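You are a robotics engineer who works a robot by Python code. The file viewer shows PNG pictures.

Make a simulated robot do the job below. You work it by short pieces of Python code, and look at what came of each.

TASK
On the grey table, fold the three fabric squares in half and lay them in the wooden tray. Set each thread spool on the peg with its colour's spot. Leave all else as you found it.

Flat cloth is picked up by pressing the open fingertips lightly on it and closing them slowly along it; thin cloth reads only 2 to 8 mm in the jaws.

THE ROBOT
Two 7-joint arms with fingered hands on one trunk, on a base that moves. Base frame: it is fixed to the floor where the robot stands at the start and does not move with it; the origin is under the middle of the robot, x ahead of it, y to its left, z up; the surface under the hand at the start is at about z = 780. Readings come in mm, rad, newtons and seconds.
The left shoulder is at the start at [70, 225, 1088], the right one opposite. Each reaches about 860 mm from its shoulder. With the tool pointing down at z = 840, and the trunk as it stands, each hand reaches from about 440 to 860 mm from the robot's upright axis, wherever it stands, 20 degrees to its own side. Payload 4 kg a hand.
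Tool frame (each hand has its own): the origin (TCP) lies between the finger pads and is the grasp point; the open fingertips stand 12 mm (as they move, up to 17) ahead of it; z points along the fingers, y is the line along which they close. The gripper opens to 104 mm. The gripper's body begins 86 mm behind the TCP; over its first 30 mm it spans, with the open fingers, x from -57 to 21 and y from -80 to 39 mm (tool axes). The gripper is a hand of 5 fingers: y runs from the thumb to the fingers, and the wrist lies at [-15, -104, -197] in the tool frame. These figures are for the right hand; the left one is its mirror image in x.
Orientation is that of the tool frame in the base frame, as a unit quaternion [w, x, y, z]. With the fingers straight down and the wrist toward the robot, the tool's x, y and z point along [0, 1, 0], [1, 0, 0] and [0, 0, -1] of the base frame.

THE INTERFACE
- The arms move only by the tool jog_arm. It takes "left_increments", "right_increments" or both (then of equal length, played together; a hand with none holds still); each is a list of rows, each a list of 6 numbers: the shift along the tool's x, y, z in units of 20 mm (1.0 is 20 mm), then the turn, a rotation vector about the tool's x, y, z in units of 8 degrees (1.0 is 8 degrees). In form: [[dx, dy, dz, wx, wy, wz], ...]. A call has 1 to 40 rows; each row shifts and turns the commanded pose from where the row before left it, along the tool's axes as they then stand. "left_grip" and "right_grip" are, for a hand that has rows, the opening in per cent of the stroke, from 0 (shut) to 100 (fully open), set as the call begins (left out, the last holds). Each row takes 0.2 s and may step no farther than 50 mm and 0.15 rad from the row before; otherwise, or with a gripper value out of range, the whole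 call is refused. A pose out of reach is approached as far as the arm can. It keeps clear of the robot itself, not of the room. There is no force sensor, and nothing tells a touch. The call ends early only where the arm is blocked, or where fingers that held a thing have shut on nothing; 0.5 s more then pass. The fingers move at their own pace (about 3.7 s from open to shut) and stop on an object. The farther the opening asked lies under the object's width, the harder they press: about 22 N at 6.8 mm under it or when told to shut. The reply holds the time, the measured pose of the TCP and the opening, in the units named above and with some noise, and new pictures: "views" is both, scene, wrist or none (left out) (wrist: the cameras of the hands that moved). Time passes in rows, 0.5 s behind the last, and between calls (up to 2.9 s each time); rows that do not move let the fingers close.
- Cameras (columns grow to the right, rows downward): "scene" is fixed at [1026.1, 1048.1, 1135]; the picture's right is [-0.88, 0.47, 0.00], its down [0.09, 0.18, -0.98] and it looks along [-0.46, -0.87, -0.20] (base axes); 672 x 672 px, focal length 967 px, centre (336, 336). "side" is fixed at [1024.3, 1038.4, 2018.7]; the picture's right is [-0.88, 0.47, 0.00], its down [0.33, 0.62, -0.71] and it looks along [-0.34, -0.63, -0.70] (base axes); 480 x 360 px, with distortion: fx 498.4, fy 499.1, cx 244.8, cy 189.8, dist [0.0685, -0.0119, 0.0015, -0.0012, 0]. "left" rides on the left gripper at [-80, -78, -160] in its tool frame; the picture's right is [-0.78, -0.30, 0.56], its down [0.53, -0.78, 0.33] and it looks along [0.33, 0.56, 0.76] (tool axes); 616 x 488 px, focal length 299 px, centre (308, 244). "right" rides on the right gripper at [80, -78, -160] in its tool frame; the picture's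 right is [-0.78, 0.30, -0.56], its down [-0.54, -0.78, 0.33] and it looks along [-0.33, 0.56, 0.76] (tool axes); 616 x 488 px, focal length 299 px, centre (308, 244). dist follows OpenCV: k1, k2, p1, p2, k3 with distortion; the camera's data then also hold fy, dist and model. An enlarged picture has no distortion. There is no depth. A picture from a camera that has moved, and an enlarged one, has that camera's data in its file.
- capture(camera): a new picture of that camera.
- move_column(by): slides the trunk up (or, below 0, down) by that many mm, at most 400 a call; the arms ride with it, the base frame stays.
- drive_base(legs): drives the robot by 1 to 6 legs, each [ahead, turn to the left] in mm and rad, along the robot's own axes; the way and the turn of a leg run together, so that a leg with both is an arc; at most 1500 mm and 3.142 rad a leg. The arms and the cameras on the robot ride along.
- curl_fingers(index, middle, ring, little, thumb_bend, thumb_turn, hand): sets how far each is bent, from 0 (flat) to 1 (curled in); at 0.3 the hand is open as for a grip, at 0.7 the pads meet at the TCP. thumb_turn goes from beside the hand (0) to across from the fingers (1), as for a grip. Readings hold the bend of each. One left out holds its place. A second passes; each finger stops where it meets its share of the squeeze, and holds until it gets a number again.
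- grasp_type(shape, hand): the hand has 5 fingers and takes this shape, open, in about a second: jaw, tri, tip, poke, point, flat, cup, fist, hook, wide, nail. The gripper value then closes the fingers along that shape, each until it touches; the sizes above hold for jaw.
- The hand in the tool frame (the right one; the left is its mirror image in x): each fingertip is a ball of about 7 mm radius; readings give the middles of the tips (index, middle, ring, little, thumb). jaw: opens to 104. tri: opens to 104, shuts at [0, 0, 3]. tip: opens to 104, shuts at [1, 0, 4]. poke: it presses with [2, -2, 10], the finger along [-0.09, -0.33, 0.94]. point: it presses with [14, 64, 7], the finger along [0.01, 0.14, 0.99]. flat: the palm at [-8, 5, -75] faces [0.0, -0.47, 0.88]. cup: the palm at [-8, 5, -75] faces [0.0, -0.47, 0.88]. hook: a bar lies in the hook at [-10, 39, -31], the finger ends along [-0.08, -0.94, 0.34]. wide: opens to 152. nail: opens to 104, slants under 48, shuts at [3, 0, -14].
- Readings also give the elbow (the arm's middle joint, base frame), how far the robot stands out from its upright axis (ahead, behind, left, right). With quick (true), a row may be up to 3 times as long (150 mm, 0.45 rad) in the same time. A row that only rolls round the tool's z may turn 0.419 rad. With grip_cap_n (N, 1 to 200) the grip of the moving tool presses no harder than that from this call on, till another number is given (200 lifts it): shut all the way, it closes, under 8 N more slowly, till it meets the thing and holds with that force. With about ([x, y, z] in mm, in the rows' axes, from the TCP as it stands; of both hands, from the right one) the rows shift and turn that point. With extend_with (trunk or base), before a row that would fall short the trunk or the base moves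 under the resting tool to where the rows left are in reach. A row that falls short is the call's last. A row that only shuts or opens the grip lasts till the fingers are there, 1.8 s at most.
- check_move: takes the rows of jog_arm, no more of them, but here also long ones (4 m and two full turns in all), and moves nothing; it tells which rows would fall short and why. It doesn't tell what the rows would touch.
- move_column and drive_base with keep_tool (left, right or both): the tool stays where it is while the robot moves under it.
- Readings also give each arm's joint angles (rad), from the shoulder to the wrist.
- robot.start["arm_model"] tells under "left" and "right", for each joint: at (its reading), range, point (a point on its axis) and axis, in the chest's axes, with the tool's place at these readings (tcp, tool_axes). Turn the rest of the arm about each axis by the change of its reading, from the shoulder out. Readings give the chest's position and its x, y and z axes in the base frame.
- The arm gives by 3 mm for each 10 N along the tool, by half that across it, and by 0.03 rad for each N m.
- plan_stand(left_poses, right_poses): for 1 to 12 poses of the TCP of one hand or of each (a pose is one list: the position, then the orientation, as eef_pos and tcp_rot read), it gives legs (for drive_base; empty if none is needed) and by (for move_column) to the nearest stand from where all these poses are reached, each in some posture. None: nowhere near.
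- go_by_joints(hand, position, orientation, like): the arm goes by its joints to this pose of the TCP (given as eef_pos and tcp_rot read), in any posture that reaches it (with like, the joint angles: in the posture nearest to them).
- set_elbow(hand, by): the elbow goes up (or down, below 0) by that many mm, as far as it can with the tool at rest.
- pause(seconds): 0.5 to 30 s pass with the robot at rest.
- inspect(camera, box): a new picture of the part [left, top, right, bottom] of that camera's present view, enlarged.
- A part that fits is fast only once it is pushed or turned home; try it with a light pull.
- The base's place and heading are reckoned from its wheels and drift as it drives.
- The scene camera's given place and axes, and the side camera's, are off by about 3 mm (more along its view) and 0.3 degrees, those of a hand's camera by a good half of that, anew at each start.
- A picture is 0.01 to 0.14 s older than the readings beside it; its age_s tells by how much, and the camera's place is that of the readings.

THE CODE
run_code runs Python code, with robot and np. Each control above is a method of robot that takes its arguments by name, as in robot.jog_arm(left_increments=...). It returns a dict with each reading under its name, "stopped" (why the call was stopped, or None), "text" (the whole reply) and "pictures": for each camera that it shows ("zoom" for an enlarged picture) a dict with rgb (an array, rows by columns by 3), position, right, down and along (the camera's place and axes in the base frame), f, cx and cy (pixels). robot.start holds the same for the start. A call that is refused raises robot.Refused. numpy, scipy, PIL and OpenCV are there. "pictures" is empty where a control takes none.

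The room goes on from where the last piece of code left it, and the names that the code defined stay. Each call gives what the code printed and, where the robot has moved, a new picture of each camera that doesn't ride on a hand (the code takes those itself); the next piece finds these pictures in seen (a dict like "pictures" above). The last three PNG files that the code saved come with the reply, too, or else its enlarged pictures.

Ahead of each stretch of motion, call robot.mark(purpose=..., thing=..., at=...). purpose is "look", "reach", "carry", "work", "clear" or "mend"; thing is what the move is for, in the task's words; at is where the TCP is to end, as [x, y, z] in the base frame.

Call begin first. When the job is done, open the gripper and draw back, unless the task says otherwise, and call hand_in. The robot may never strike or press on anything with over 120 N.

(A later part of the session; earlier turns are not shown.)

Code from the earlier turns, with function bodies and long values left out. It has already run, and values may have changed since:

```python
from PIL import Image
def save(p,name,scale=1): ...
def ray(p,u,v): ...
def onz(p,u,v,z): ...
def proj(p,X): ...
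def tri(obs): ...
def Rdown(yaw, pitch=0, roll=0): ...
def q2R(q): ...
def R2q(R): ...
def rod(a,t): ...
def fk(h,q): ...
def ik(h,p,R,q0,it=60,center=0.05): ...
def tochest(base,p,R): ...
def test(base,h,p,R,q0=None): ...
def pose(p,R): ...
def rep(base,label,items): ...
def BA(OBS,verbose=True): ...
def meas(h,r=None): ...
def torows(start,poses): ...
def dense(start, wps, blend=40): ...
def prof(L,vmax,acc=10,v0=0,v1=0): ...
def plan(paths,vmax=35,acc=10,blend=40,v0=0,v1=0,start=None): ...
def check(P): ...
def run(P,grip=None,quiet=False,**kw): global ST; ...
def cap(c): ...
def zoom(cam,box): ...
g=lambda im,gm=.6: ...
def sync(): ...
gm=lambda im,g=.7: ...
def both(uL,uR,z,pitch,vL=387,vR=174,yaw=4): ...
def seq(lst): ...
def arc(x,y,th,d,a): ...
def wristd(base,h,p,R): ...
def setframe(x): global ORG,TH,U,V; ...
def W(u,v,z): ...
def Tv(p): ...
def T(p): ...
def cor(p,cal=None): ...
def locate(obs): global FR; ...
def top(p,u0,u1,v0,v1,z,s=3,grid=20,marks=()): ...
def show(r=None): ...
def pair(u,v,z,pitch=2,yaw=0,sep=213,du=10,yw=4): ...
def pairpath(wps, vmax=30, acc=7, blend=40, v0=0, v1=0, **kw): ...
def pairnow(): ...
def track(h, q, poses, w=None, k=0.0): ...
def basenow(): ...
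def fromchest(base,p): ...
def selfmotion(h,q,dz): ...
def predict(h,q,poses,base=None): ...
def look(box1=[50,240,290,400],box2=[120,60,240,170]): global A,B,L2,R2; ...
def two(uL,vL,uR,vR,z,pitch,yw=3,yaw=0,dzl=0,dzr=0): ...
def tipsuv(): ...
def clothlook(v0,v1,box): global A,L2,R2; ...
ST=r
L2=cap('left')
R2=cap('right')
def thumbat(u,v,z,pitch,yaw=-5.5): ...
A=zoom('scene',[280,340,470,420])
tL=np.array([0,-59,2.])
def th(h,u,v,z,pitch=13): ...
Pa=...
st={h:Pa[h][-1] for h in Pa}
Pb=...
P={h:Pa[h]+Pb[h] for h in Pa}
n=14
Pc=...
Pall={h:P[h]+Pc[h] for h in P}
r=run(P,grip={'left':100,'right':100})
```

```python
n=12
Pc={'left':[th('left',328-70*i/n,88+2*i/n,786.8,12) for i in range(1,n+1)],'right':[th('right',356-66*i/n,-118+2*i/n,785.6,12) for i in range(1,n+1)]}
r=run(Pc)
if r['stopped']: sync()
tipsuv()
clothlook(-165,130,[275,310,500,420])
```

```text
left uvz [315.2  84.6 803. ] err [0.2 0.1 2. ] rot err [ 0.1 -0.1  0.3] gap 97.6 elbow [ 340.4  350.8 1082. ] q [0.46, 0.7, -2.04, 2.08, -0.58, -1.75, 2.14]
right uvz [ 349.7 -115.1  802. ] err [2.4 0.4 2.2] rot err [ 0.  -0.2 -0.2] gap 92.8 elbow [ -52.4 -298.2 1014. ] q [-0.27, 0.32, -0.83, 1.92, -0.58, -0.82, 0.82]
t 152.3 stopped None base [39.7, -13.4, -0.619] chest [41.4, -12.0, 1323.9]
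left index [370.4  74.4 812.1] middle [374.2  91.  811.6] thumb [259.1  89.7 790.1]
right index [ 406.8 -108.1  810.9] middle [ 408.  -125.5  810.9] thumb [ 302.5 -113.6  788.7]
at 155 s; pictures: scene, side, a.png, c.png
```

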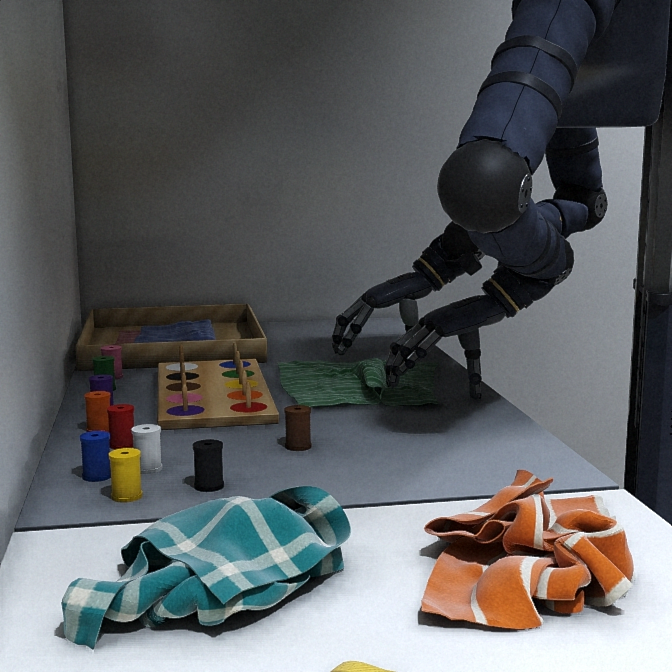

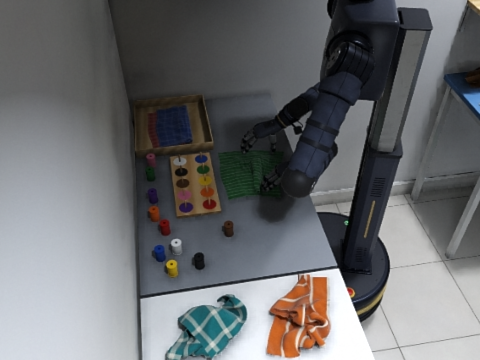

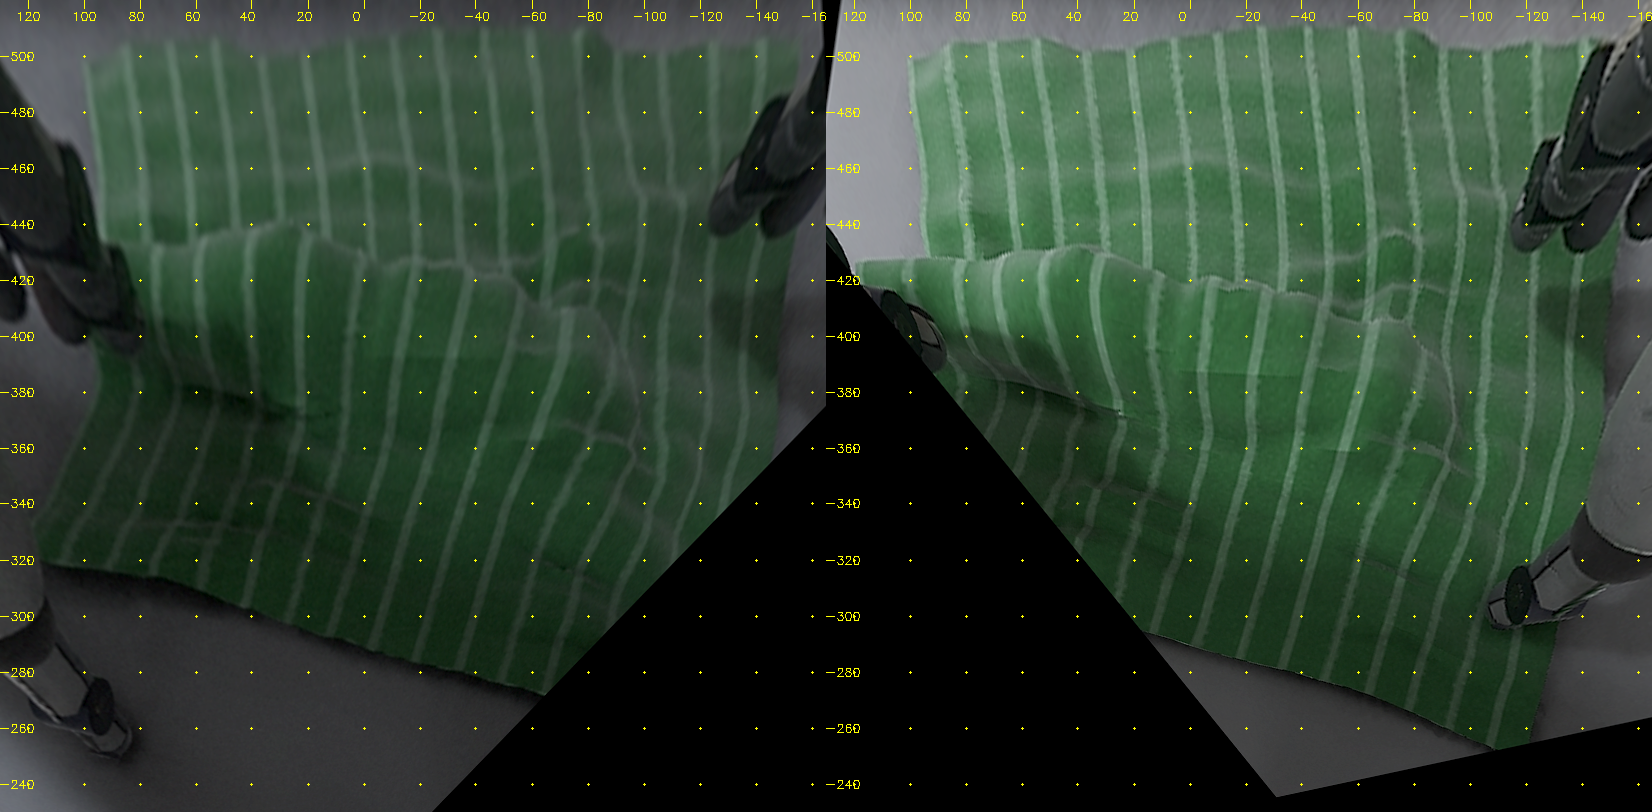

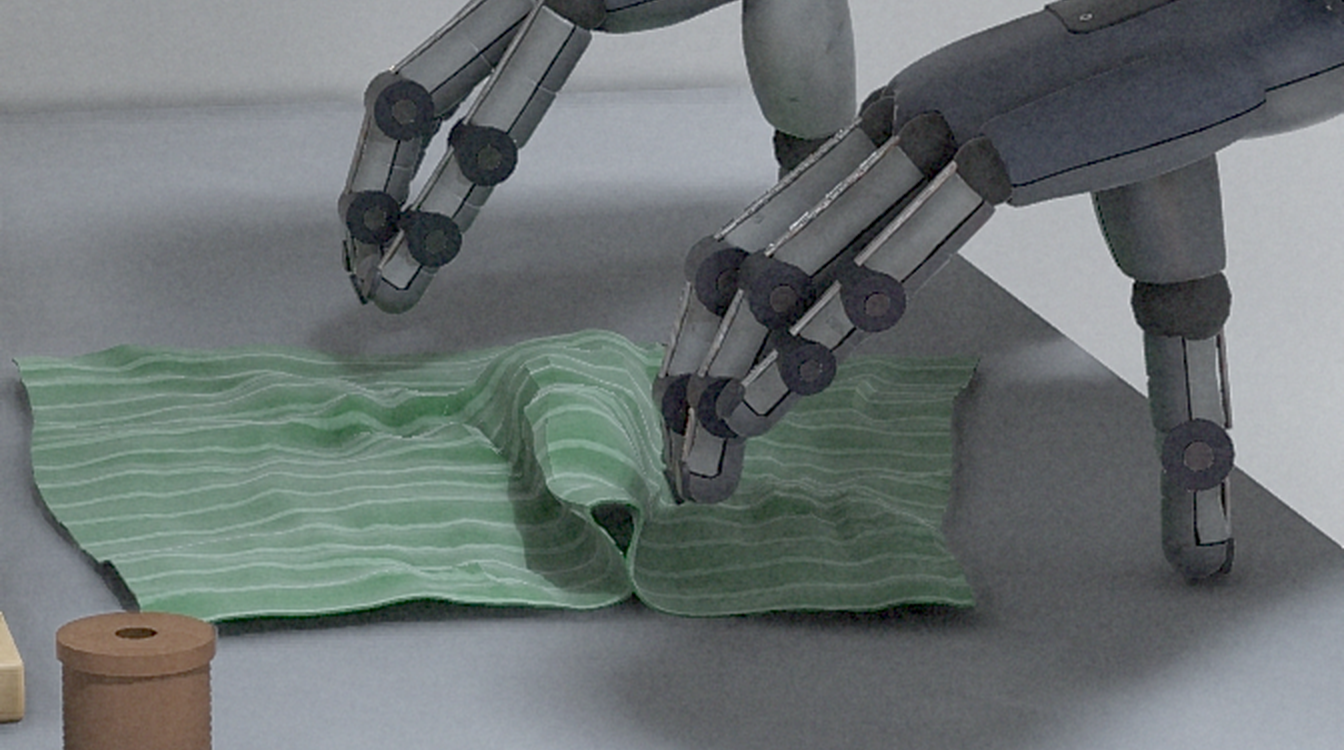

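```python
P=plan({'left':[th('left',265,90,812,12),th('left',343,93,812,12),th('left',343,93,784.6,12)]},blend=14,vmax=16,acc=5)
n=12
P['left']+=[th('left',343-80*i/n,93-1*i/n,784.6,12) for i in range(0,n+1)]
r=run(P)
if r['stopped']: sync()
tipsuv()
clothlook(-165,130,[275,310,500,420])
```

```text
left uvz [320.3  86.5 801.7] err [ 0.2 -0.   2.9] rot err [-0.   0.1  0.2] gap 102.5 elbow [ 341.6  353.4 1086. ] q [0.46, 0.71, -2.03, 2.08, -0.58, -1.73, 2.14]
right uvz [ 349.6 -114.6  801.8] err [2.4 0.9 2. ] rot err [ 0.2 -0.  -0.3] gap 92.1 elbow [ -52.4 -298.2 1014. ] q [-0.27, 0.32, -0.83, 1.92, -0.58, -0.82, 0.82]
t 162.0 stopped None base [39.7, -13.4, -0.619] chest [41.7, -12.2, 1324.2]
left index [375.5  76.3 810.7] middle [379.3  92.8 810.1] thumb [264.1  91.5 789. ]
right index [ 406.8 -107.7  810.6] middle [ 407.9 -125.1  810.5] thumb [ 302.1 -114.1  788.8]
at 165 s; pictures: scene, side, a.png, c.png
```

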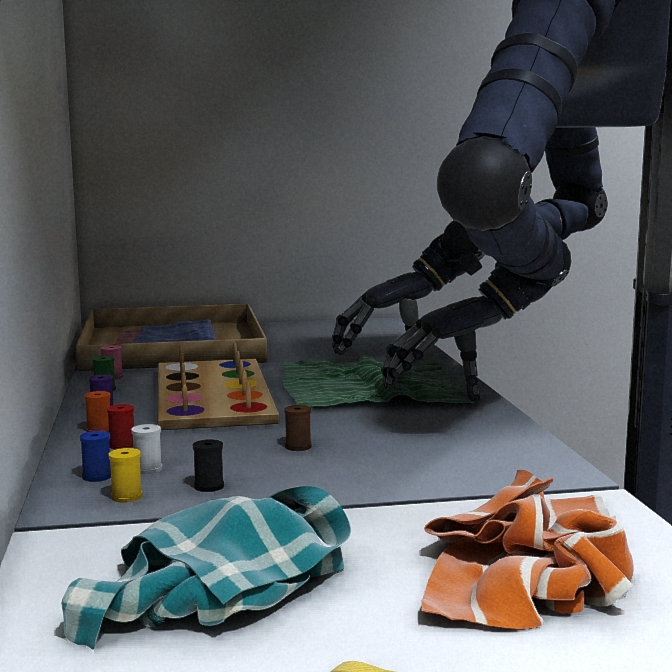

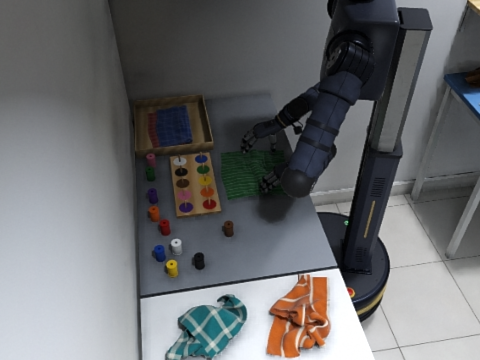

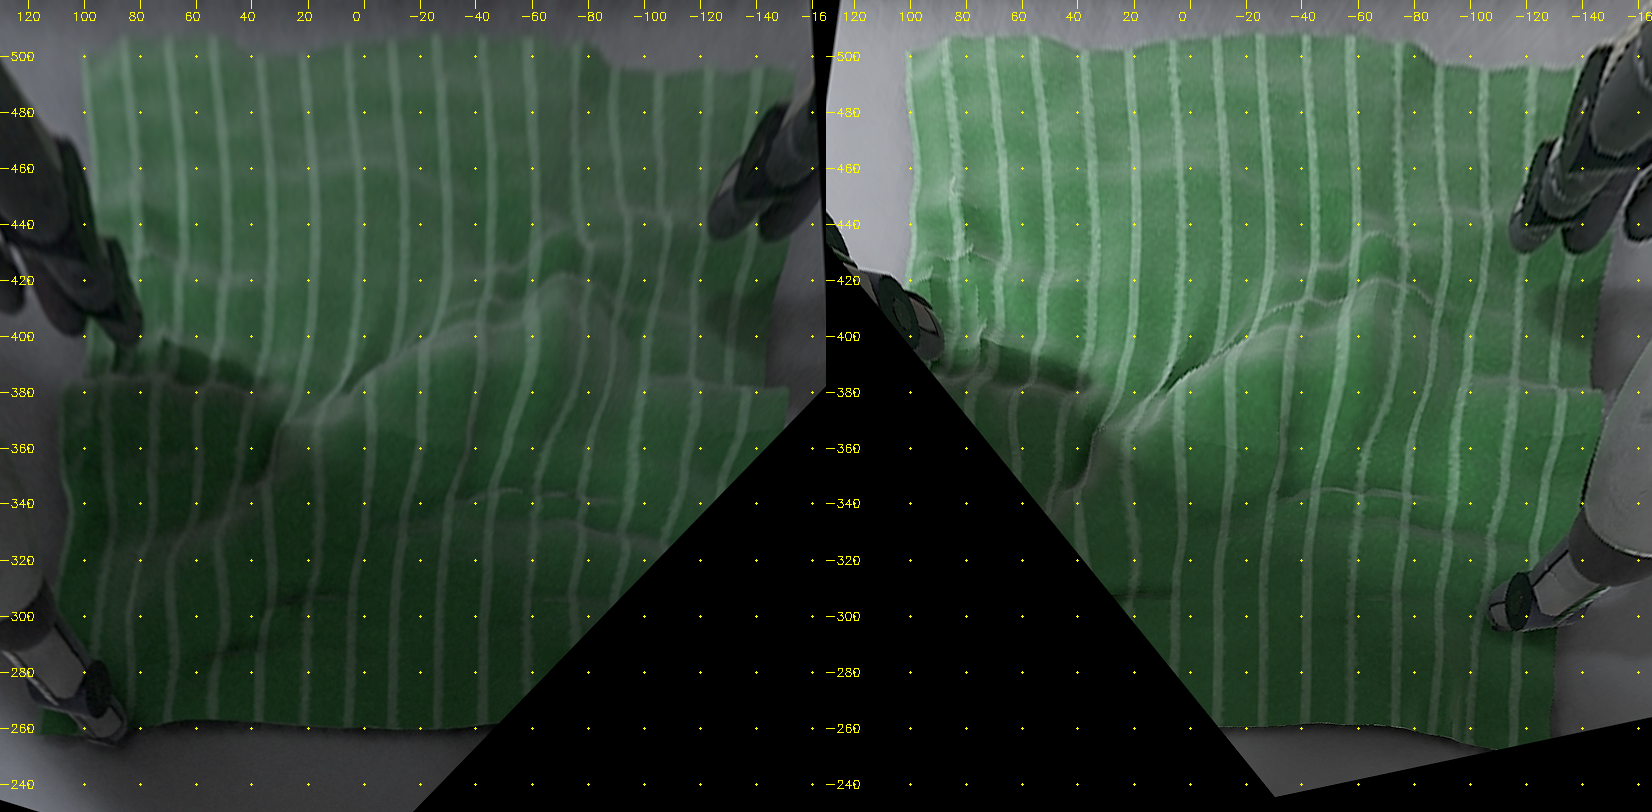

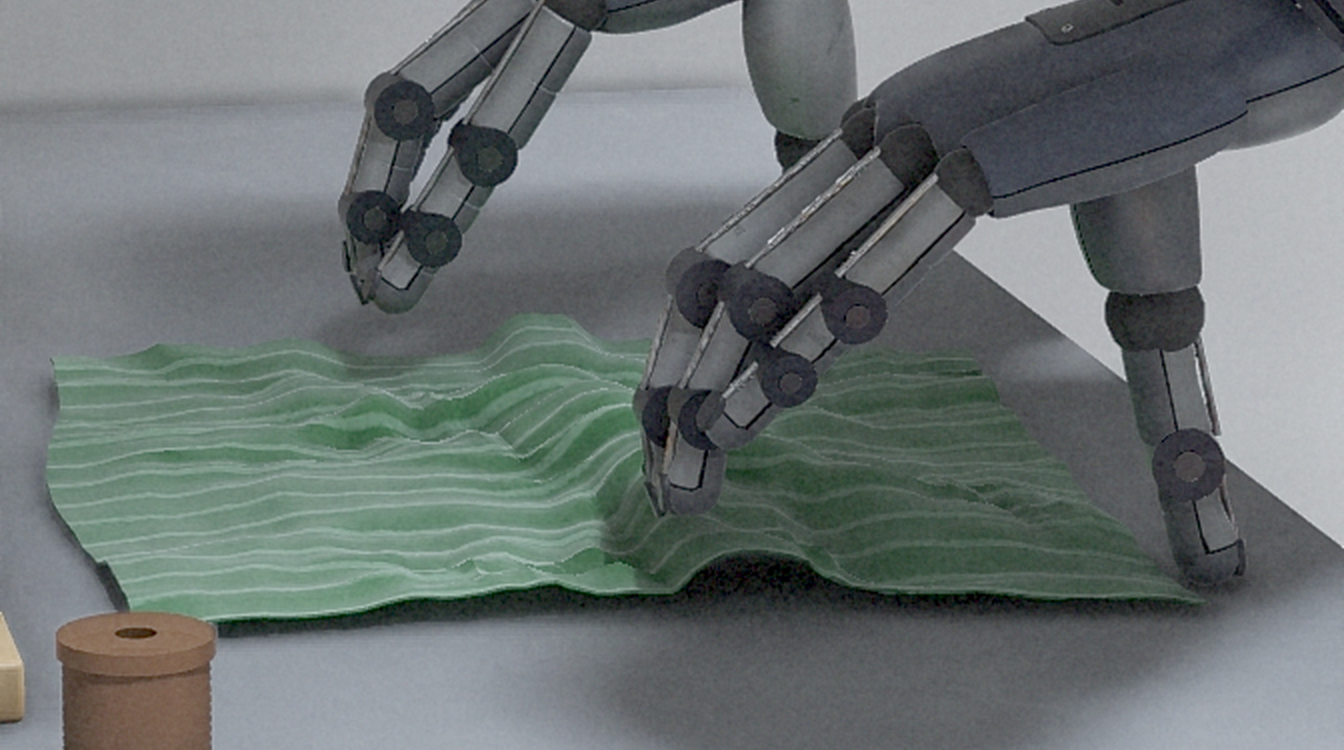

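```python
robot.mark(purpose='reach',thing='green fabric square',at=W(388,82,791).tolist())
Rl=Rdown(-5.5,2.7);Rr=Rdown(.5,2.7)
P=plan({'left':[(W(326,86,826),Rdown(-5.5,10)),(W(388,82,820),Rl),(W(388,82,790.8),Rl)],'right':[(W(352,-116,826),Rdown(.5,10)),(W(379,-123,820),Rr),(W(379,-123,791.5),Rr)]},blend=14,vmax=13,acc=4)
r=run(P,grip={'left':59,'right':59})
if r['stopped']: sync()
tipsuv()
clothlook(-165,130,[275,310,500,420])
```

```text
left uvz [387.6  82.3 794.1] err [-0.4  0.3  3.3] rot err [0.2 0.1 0.1] gap 62.1 elbow [ 374.7  368.2 1124. ] q [0.63, 0.8, -1.91, 2.07, -0.26, -1.44, 2.05]
right uvz [ 380.2 -122.   793.5] err [1.2 1.  2. ] rot err [-0.  -0.   0.1] gap 61.4 elbow [   3.3 -301.2 1002. ] q [-0.09, 0.28, -0.84, 1.85, -0.3, -1.0, 0.67]
t 168.3 stopped None base [39.7, -13.4, -0.619] chest [40.9, -12.1, 1323.7]
left index [423.7  72.  791.9] middle [426.7  89.5 791.3] thumb [349.   86.3 789.1]
right index [ 417.1 -115.3  790.9] middle [ 419.2 -131.9  791.7] thumb [ 340.5 -122.8  788.9]
at 168 s; pictures: scene, side, a.png, c.png
```

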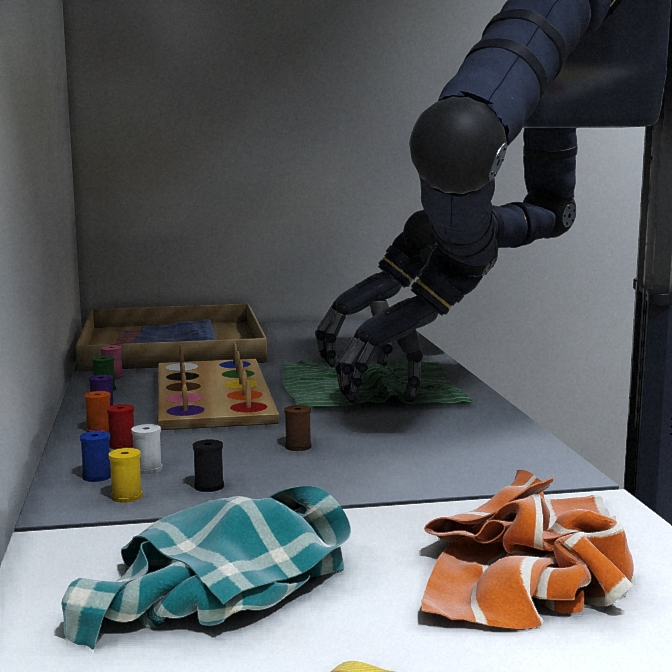

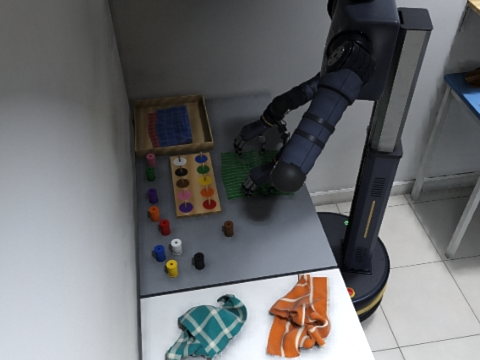

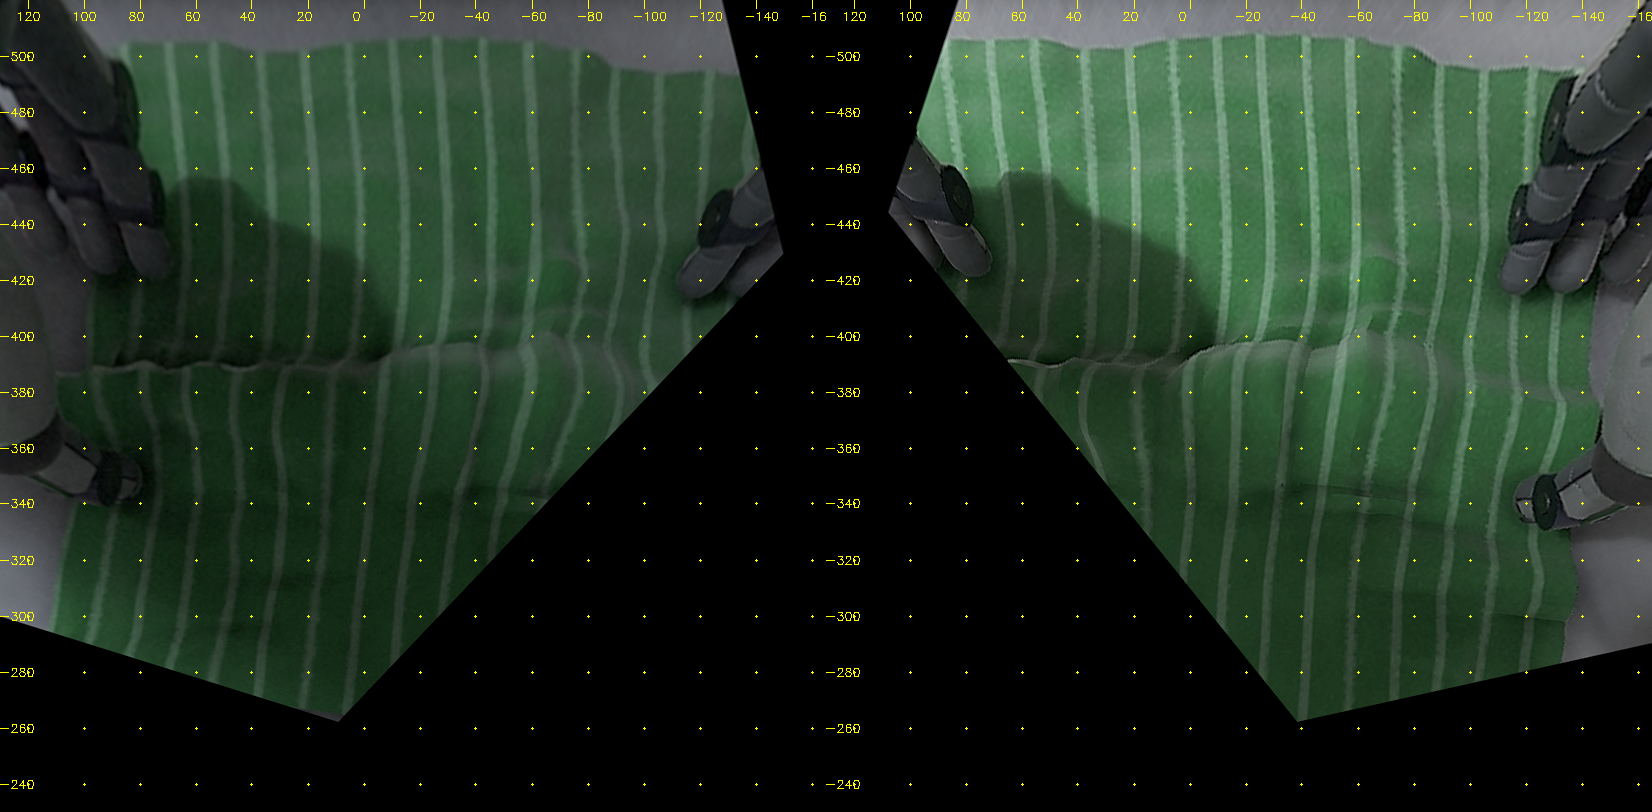

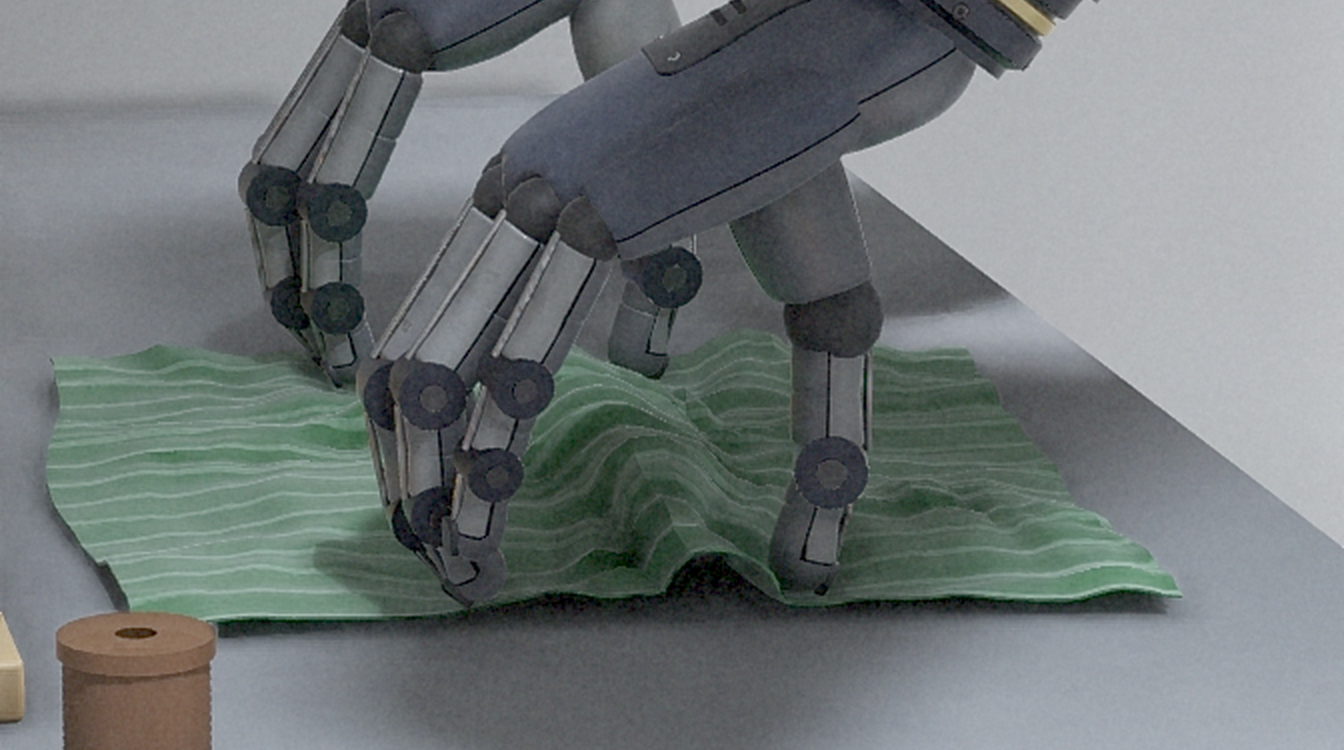

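```python
robot.mark(purpose='work',thing='green fabric square',at=W(408,82,791).tolist())
n=8
P={'left':[(W(388+17*i/n,82-i/n,790.8),Rdown(-5.5,2.7+1.8*i/n)) for i in range(1,n+1)],'right':[(W(379+18*i/n,-123,791.5),Rdown(.5,2.7+1.5*i/n)) for i in range(1,n+1)]}
r=run(P,grip={'left':18,'right':18})
if r['stopped']: sync()
tipsuv()
clothlook(-165,130,[275,310,500,420])
```

```text
left uvz [404.8  81.2 793.4] err [-0.2  0.2  2.6] rot err [ 0.3 -0.1  0. ] gap 6.6 elbow [ 376.9  367.9 1125. ] q [0.64, 0.8, -1.89, 2.04, -0.27, -1.43, 2.04]
right uvz [ 397.5 -122.9  791.4] err [ 0.5  0.1 -0.1] rot err [-0.3 -0.   0. ] gap 8.3 elbow [  13.8 -297.8 1000. ] q [-0.07, 0.26, -0.83, 1.81, -0.31, -0.97, 0.67]
t 170.4 stopped None base [39.7, -13.4, -0.619] chest [41.3, -12.3, 1323.6]
left index [408.9  74.7 790.9] middle [410.9  91.7 791.3] thumb [393.6  82.9 790. ]
right index [ 402.6 -117.   789.2] middle [ 405.4 -133.9  789. ] thumb [ 387.3 -121.6  789.5]
at 171 s; pictures: scene, side, a.png, c.png
```

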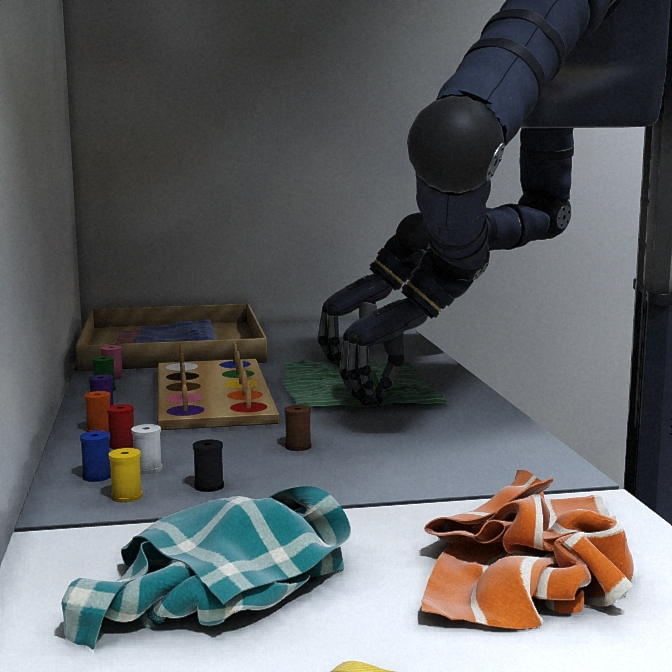

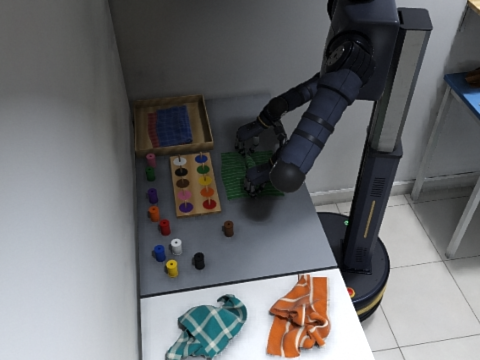

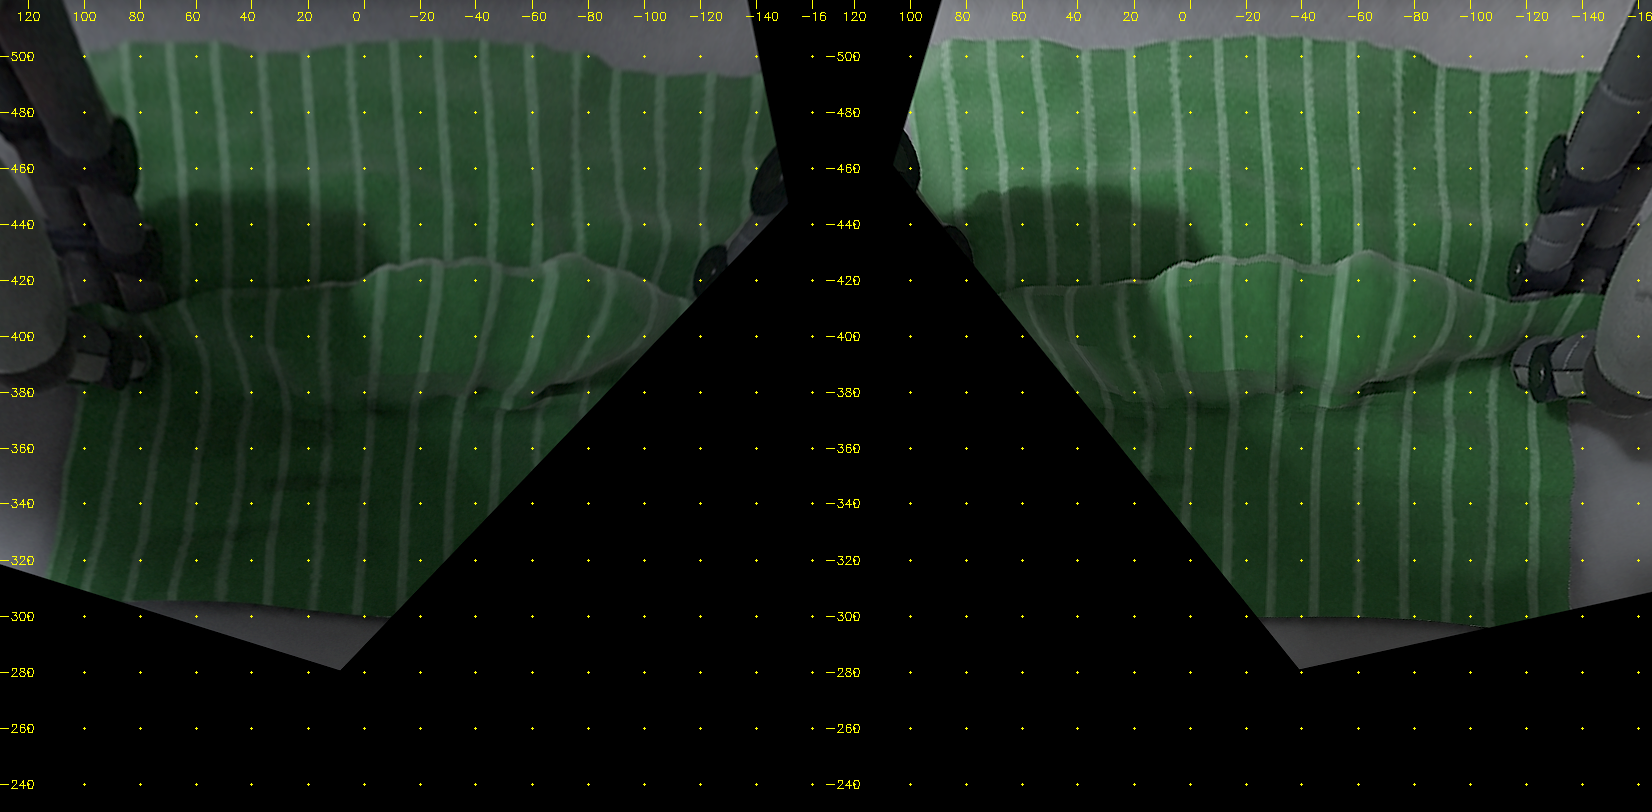

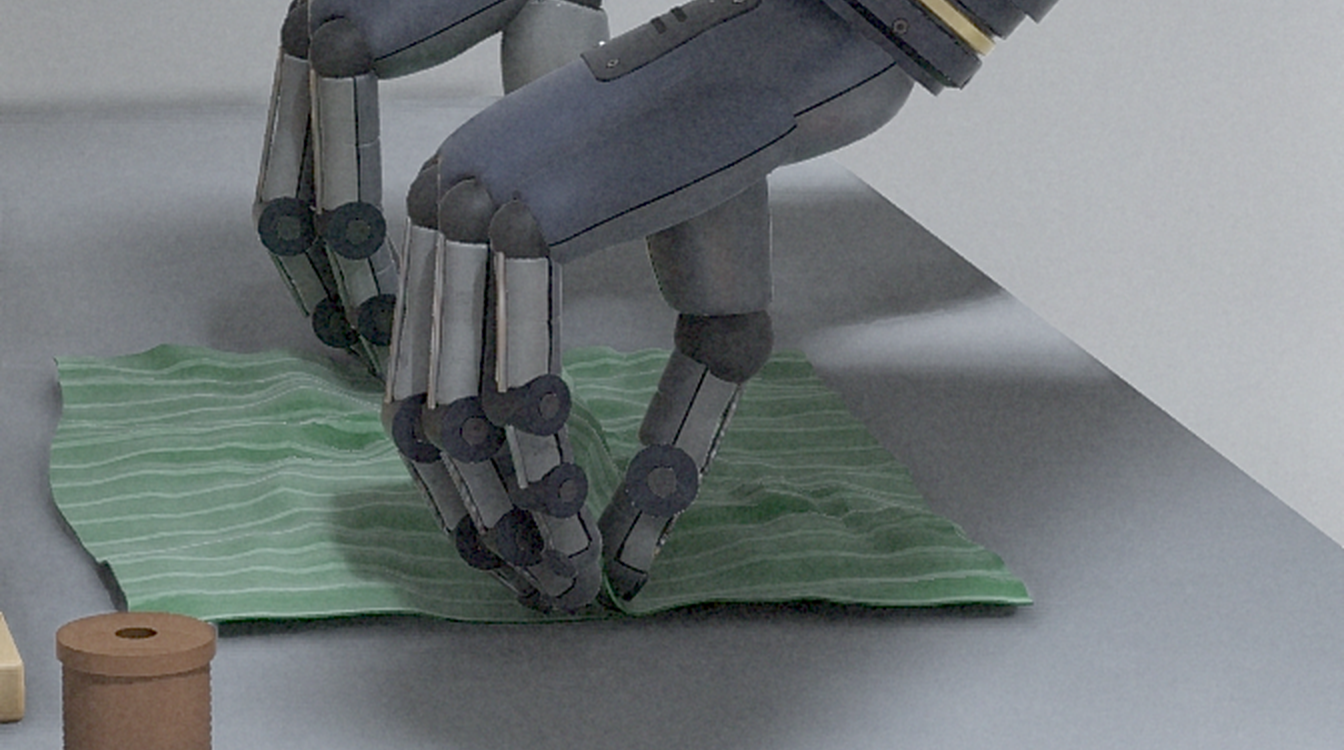

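```python
P={'left':[(W(405,81,791.3),Rdown(-5.5,4))]*3,'right':[(W(397.5,-123,791.5),Rdown(.5,4))]*3}
r=run(P,grip={'left':0,'right':0},quiet=True)
if r['stopped']: sync()
tipsuv();print(r['left_finger_gap'],r['right_finger_gap'])
P=plan({'left':[(W(408,81,850),Rdown(-5,5))],'right':[(W(402,-124,850),Rdown(1,5))]},vmax=14,acc=3)
r=run(P)
if r['stopped']: sync()
look(box1=[250,260,470,420],box2=[180,100,320,220])
```

```text
left index [407.8  74.3 789.7] middle [407.8  91.6 789.5] thumb [394.8  80.2 791.1]
right index [ 401.1 -118.4  787.7] middle [ 401.3 -134.7  788.7] thumb [ 388.5 -123.   788.9]
0.0 0.0
left uvz [407.5  81.2 852.6] err [-0.5  0.2  2.6] rot err [ 0.3 -0.1 -0.1] gap 0.0 elbow [ 386.5  380.4 1148. ] q [0.72, 0.87, -1.88, 2.24, -0.21, -1.54, 1.98]
right uvz [ 401.9 -123.8  848.9] err [-0.1  0.2 -1.1] rot err [-0.4  0.4 -0.5] gap 0.0 elbow [  19.1 -301.3 1000. ] q [-0.05, 0.26, -0.82, 1.98, -0.26, -1.14, 0.6]
t 174.4 stopped None base [39.7, -13.4, -0.619] chest [41.4, -12.3, 1323.2]
at 174 s; pictures: scene, side, a.png, b.png, c.png
```

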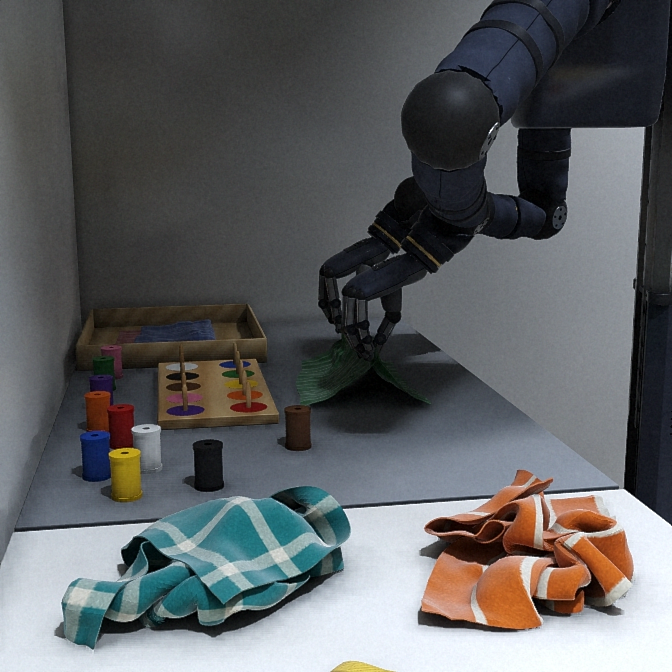

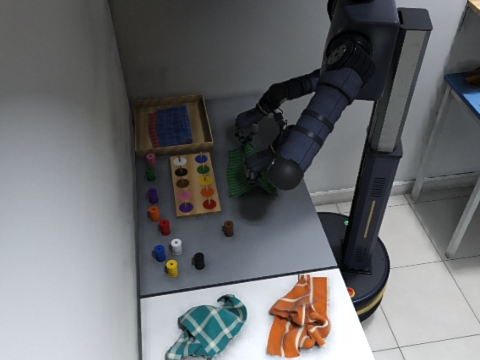

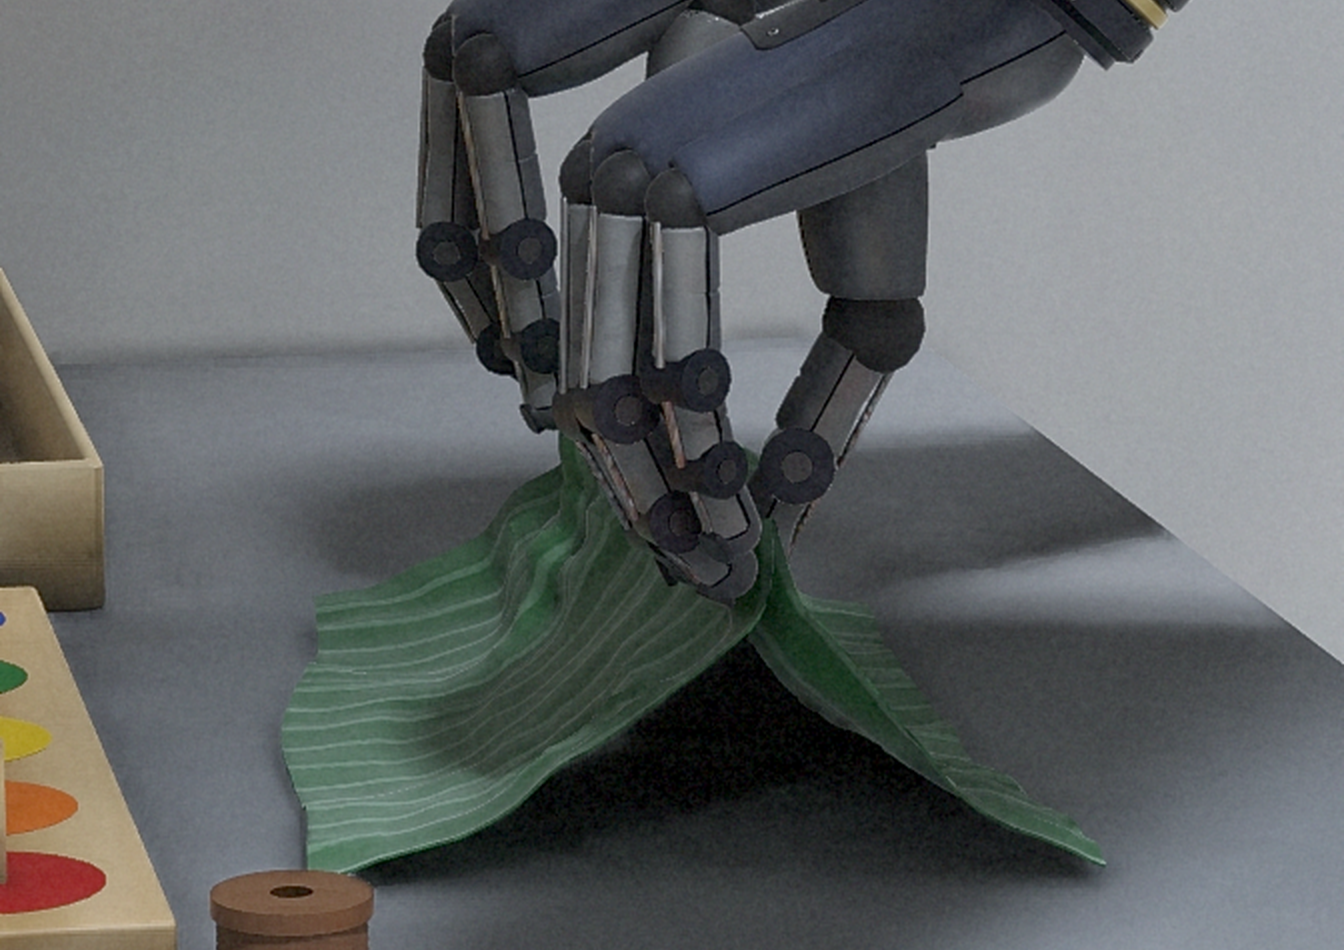

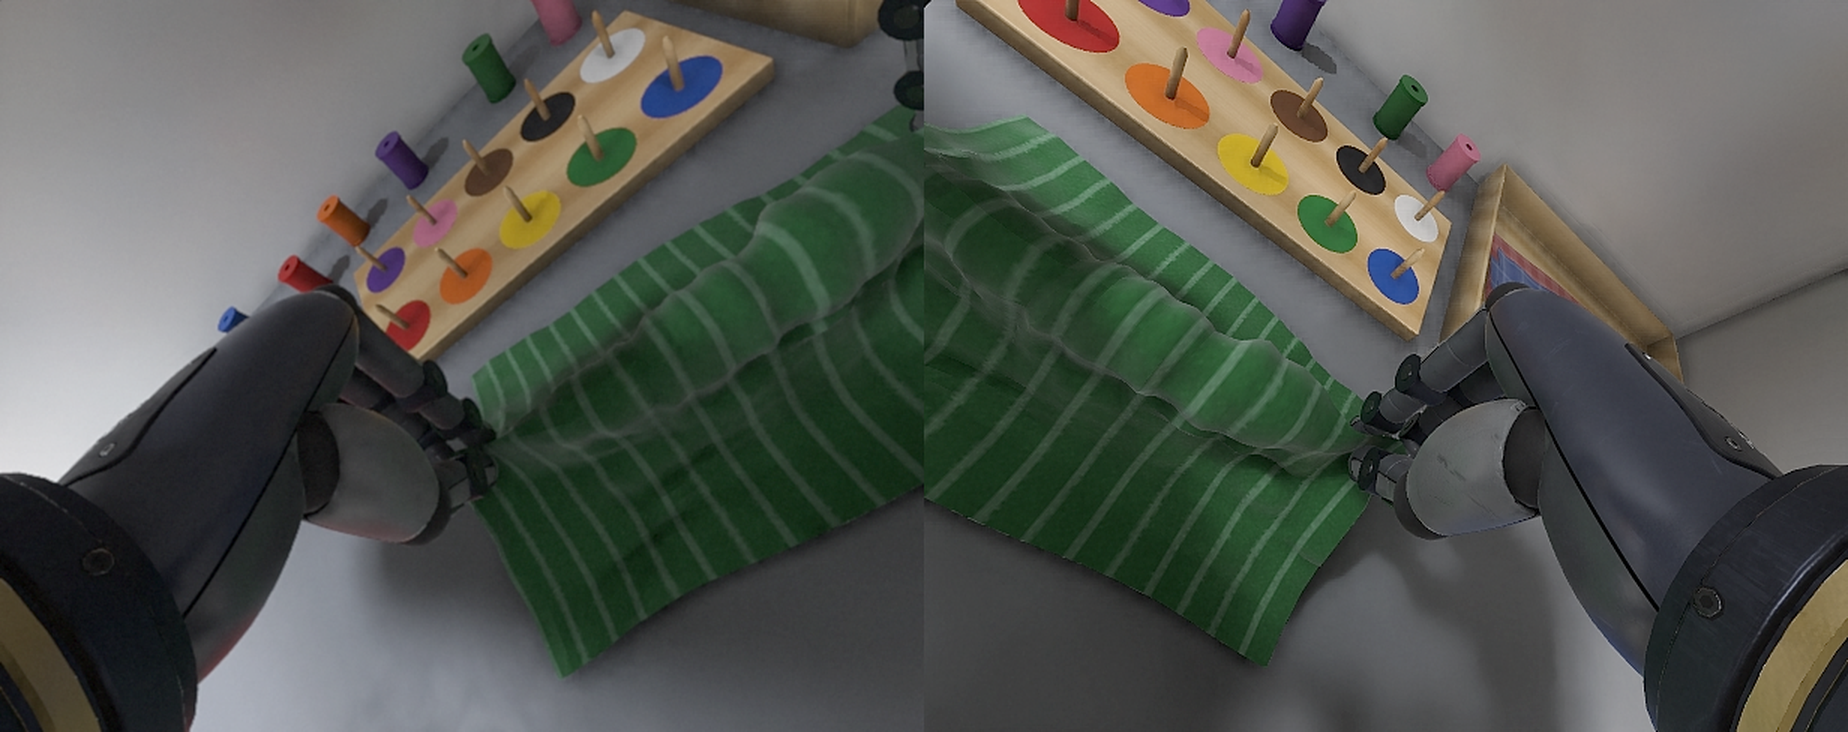

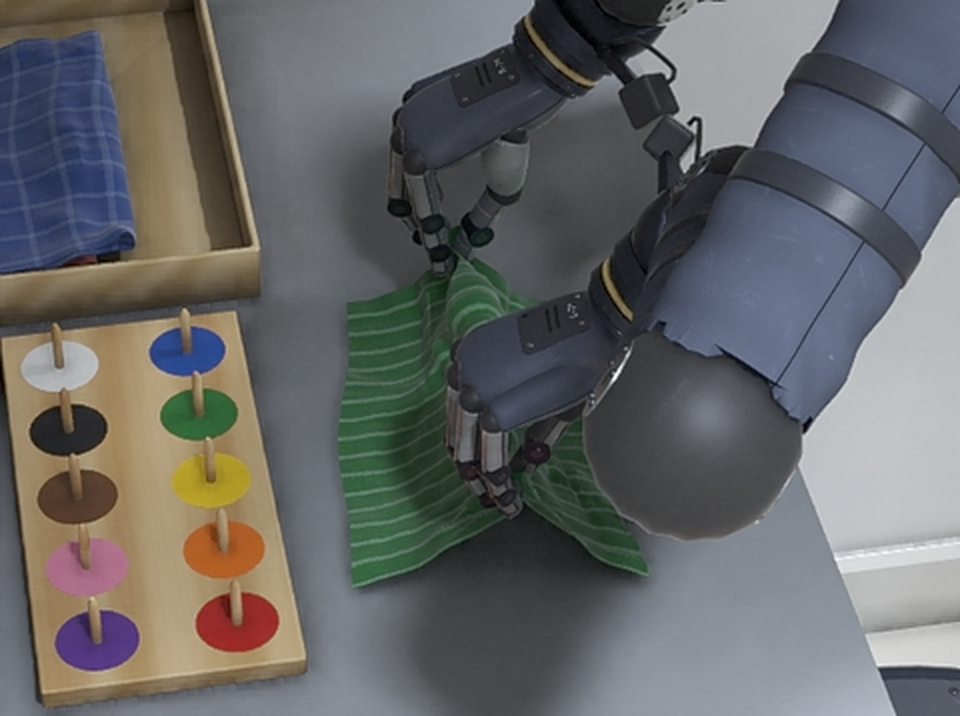

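```python
B=zoom('side',[270,95,330,145]);Image.fromarray(gm(B['rgb'],.55)).resize((1200,895),Image.LANCZOS).save('a.png')
print('camera distance',np.linalg.norm(L2['position']-R2['position']))
kw=dict(yw=6,sep=205,du=0)
s0=pairnow()
for h in ('left','right'):
    q=ST[h+'_joint angles']
    for n,w in {'lift':[s0,(425,-25,910,8,-1),(465,-75,965,13,0)],'carry':[(465,-75,965,13,0),(680,-344,965,24,0),(712,-344,935,25,0)],'lay':[(712,-344,935,25,0),(712,-344,910,26,0),(592,-344,840,35,0),(562,-344,842,35,0),(548,-338,890,25,0)]}.items():
        qs,s=predict(h,q,pairpath(w,**kw)[h]);q=qs[-1];print(h,n,s)
p,R=pair(592,-344,840,35,0,**kw)['right'];print('right wrist',T(p+R@np.array([-15,-104,-197])))
```

```text
camera distance 52.2101522694581
left lift el v min 347 z min 1154 (over table 1154) margin 0.12 j4 err 0 end [ 428.  347. 1171.]
left carry el v min 72 z min 1163 (over table 1163) margin 0.13 j4 err 0 end [ 446.   72. 1169.]
left lay el v min 63 z min 1097 (over table 1097) margin 0.28 j2 err 0 end [ 415.   93. 1114.]
right lift el v min -356 z min 1002 (over table 0) margin 0.36 j4 err 0 end [  75. -356. 1017.]
right carry el v min -446 z min 1017 (over table 1088) margin 0.36 j4 err 0 end [ 238. -417. 1126.]
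right lay el v min -464 z min 1040 (over table 1067) margin 0.73 j4 err 0 end [  68. -461. 1081.]
right wrist [ 396.5 -482.1  941.7]
at 174 s; pictures: a.png
```

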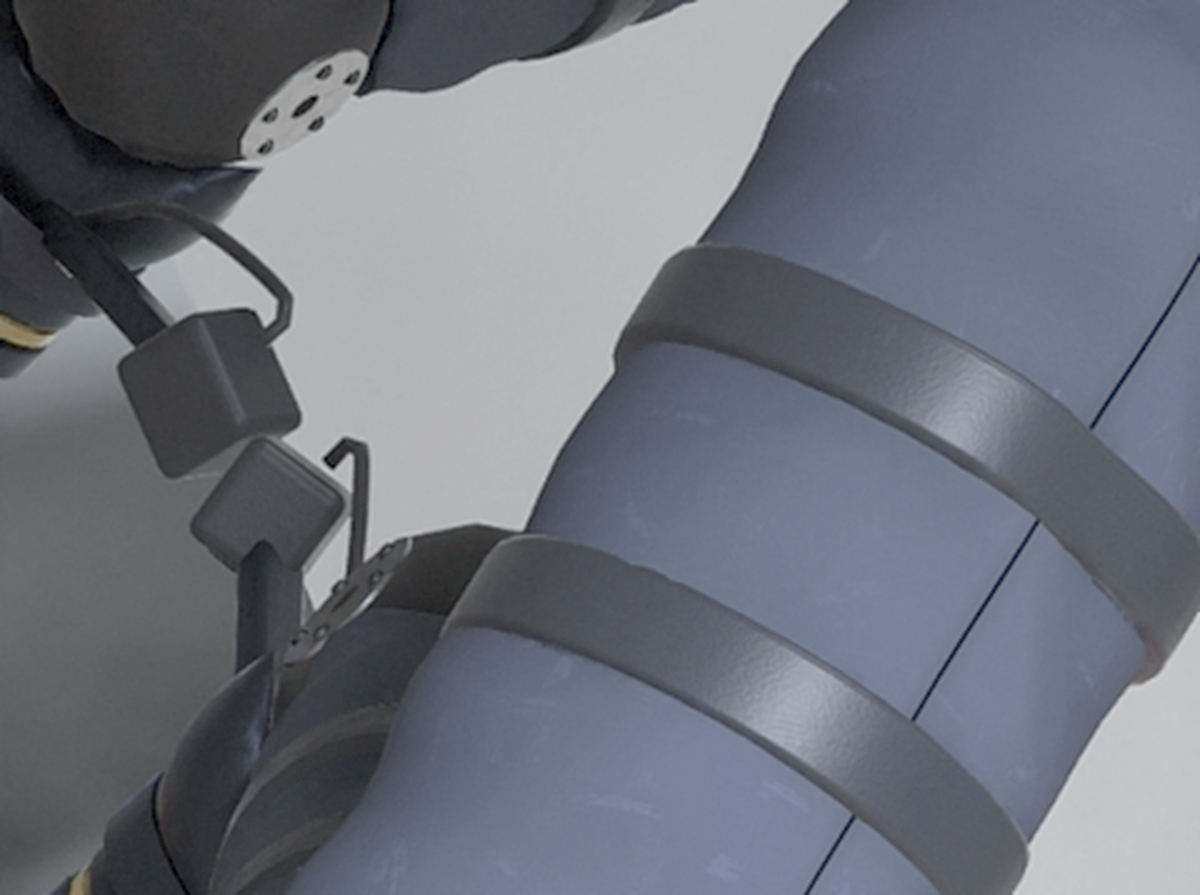

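```python
def gp(u,v,z,p): return two(u,v+103.5,u,v-103.5,z,p,yw=5,yaw=-2)
def gpath(lst,**k):
    w=[gp(*x) for x in lst];return plan({h:[d[h] for d in w] for h in ('left','right')},**k)
robot.mark(purpose='work',thing='green fabric square',at=W(462,30,962).tolist())
r=run(gpath([(422,-25,912,8),(462,-72,962,13)],vmax=20,acc=4))
if r['stopped']: sync()
A=zoom('scene',[220,200,440,420]);Image.fromarray(gm(A['rgb'],.55)).resize((1100,1100),Image.LANCZOS).save('a.png')
for dz in (0,-15,-25):
    q=selfmotion('right',ST['right_joint angles'],dz)
    qs,s=predict('right',q,gpath([(670,-344,965,24),(705,-344,935,25),(703,-344,912,26),(598,-344,838,35),(565,-344,840,35),(548,-338,890,25)])['right']);print(dz,s)
```

```text
left uvz [460.8  31.2 964.5] err [-1.2 -0.3  2.5] rot err [-0.  -0.1  0.2] gap 0.0 elbow [ 423.9  352.6 1171. ] q [0.9, 0.81, -1.74, 2.4, -0.07, -1.74, 1.81]
right uvz [ 462.  -174.9  961.3] err [ 0.   0.6 -0.7] rot err [-0.3  0.3 -0.2] gap 0.0 elbow [  70.  -341.7 1013. ] q [0.14, 0.33, -0.7, 2.15, -0.03, -1.25, 0.48]
t 177.4 stopped None base [39.7, -13.4, -0.619] chest [41.3, -12.4, 1323.8]
0 el v min -532 z min 1013 (over table 1086) margin 0.34 j5 err 0 end [ 122. -532. 1198.]
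-15 el v min -432 z min 999 (over table 1066) margin 0.36 j4 err 0 end [  64. -427. 1054.]
-25 el v min -407 z min 994 (over table 1053) margin 0.36 j4 err 0 end [  67. -405. 1040.]
at 178 s; pictures: scene, side, a.png
```

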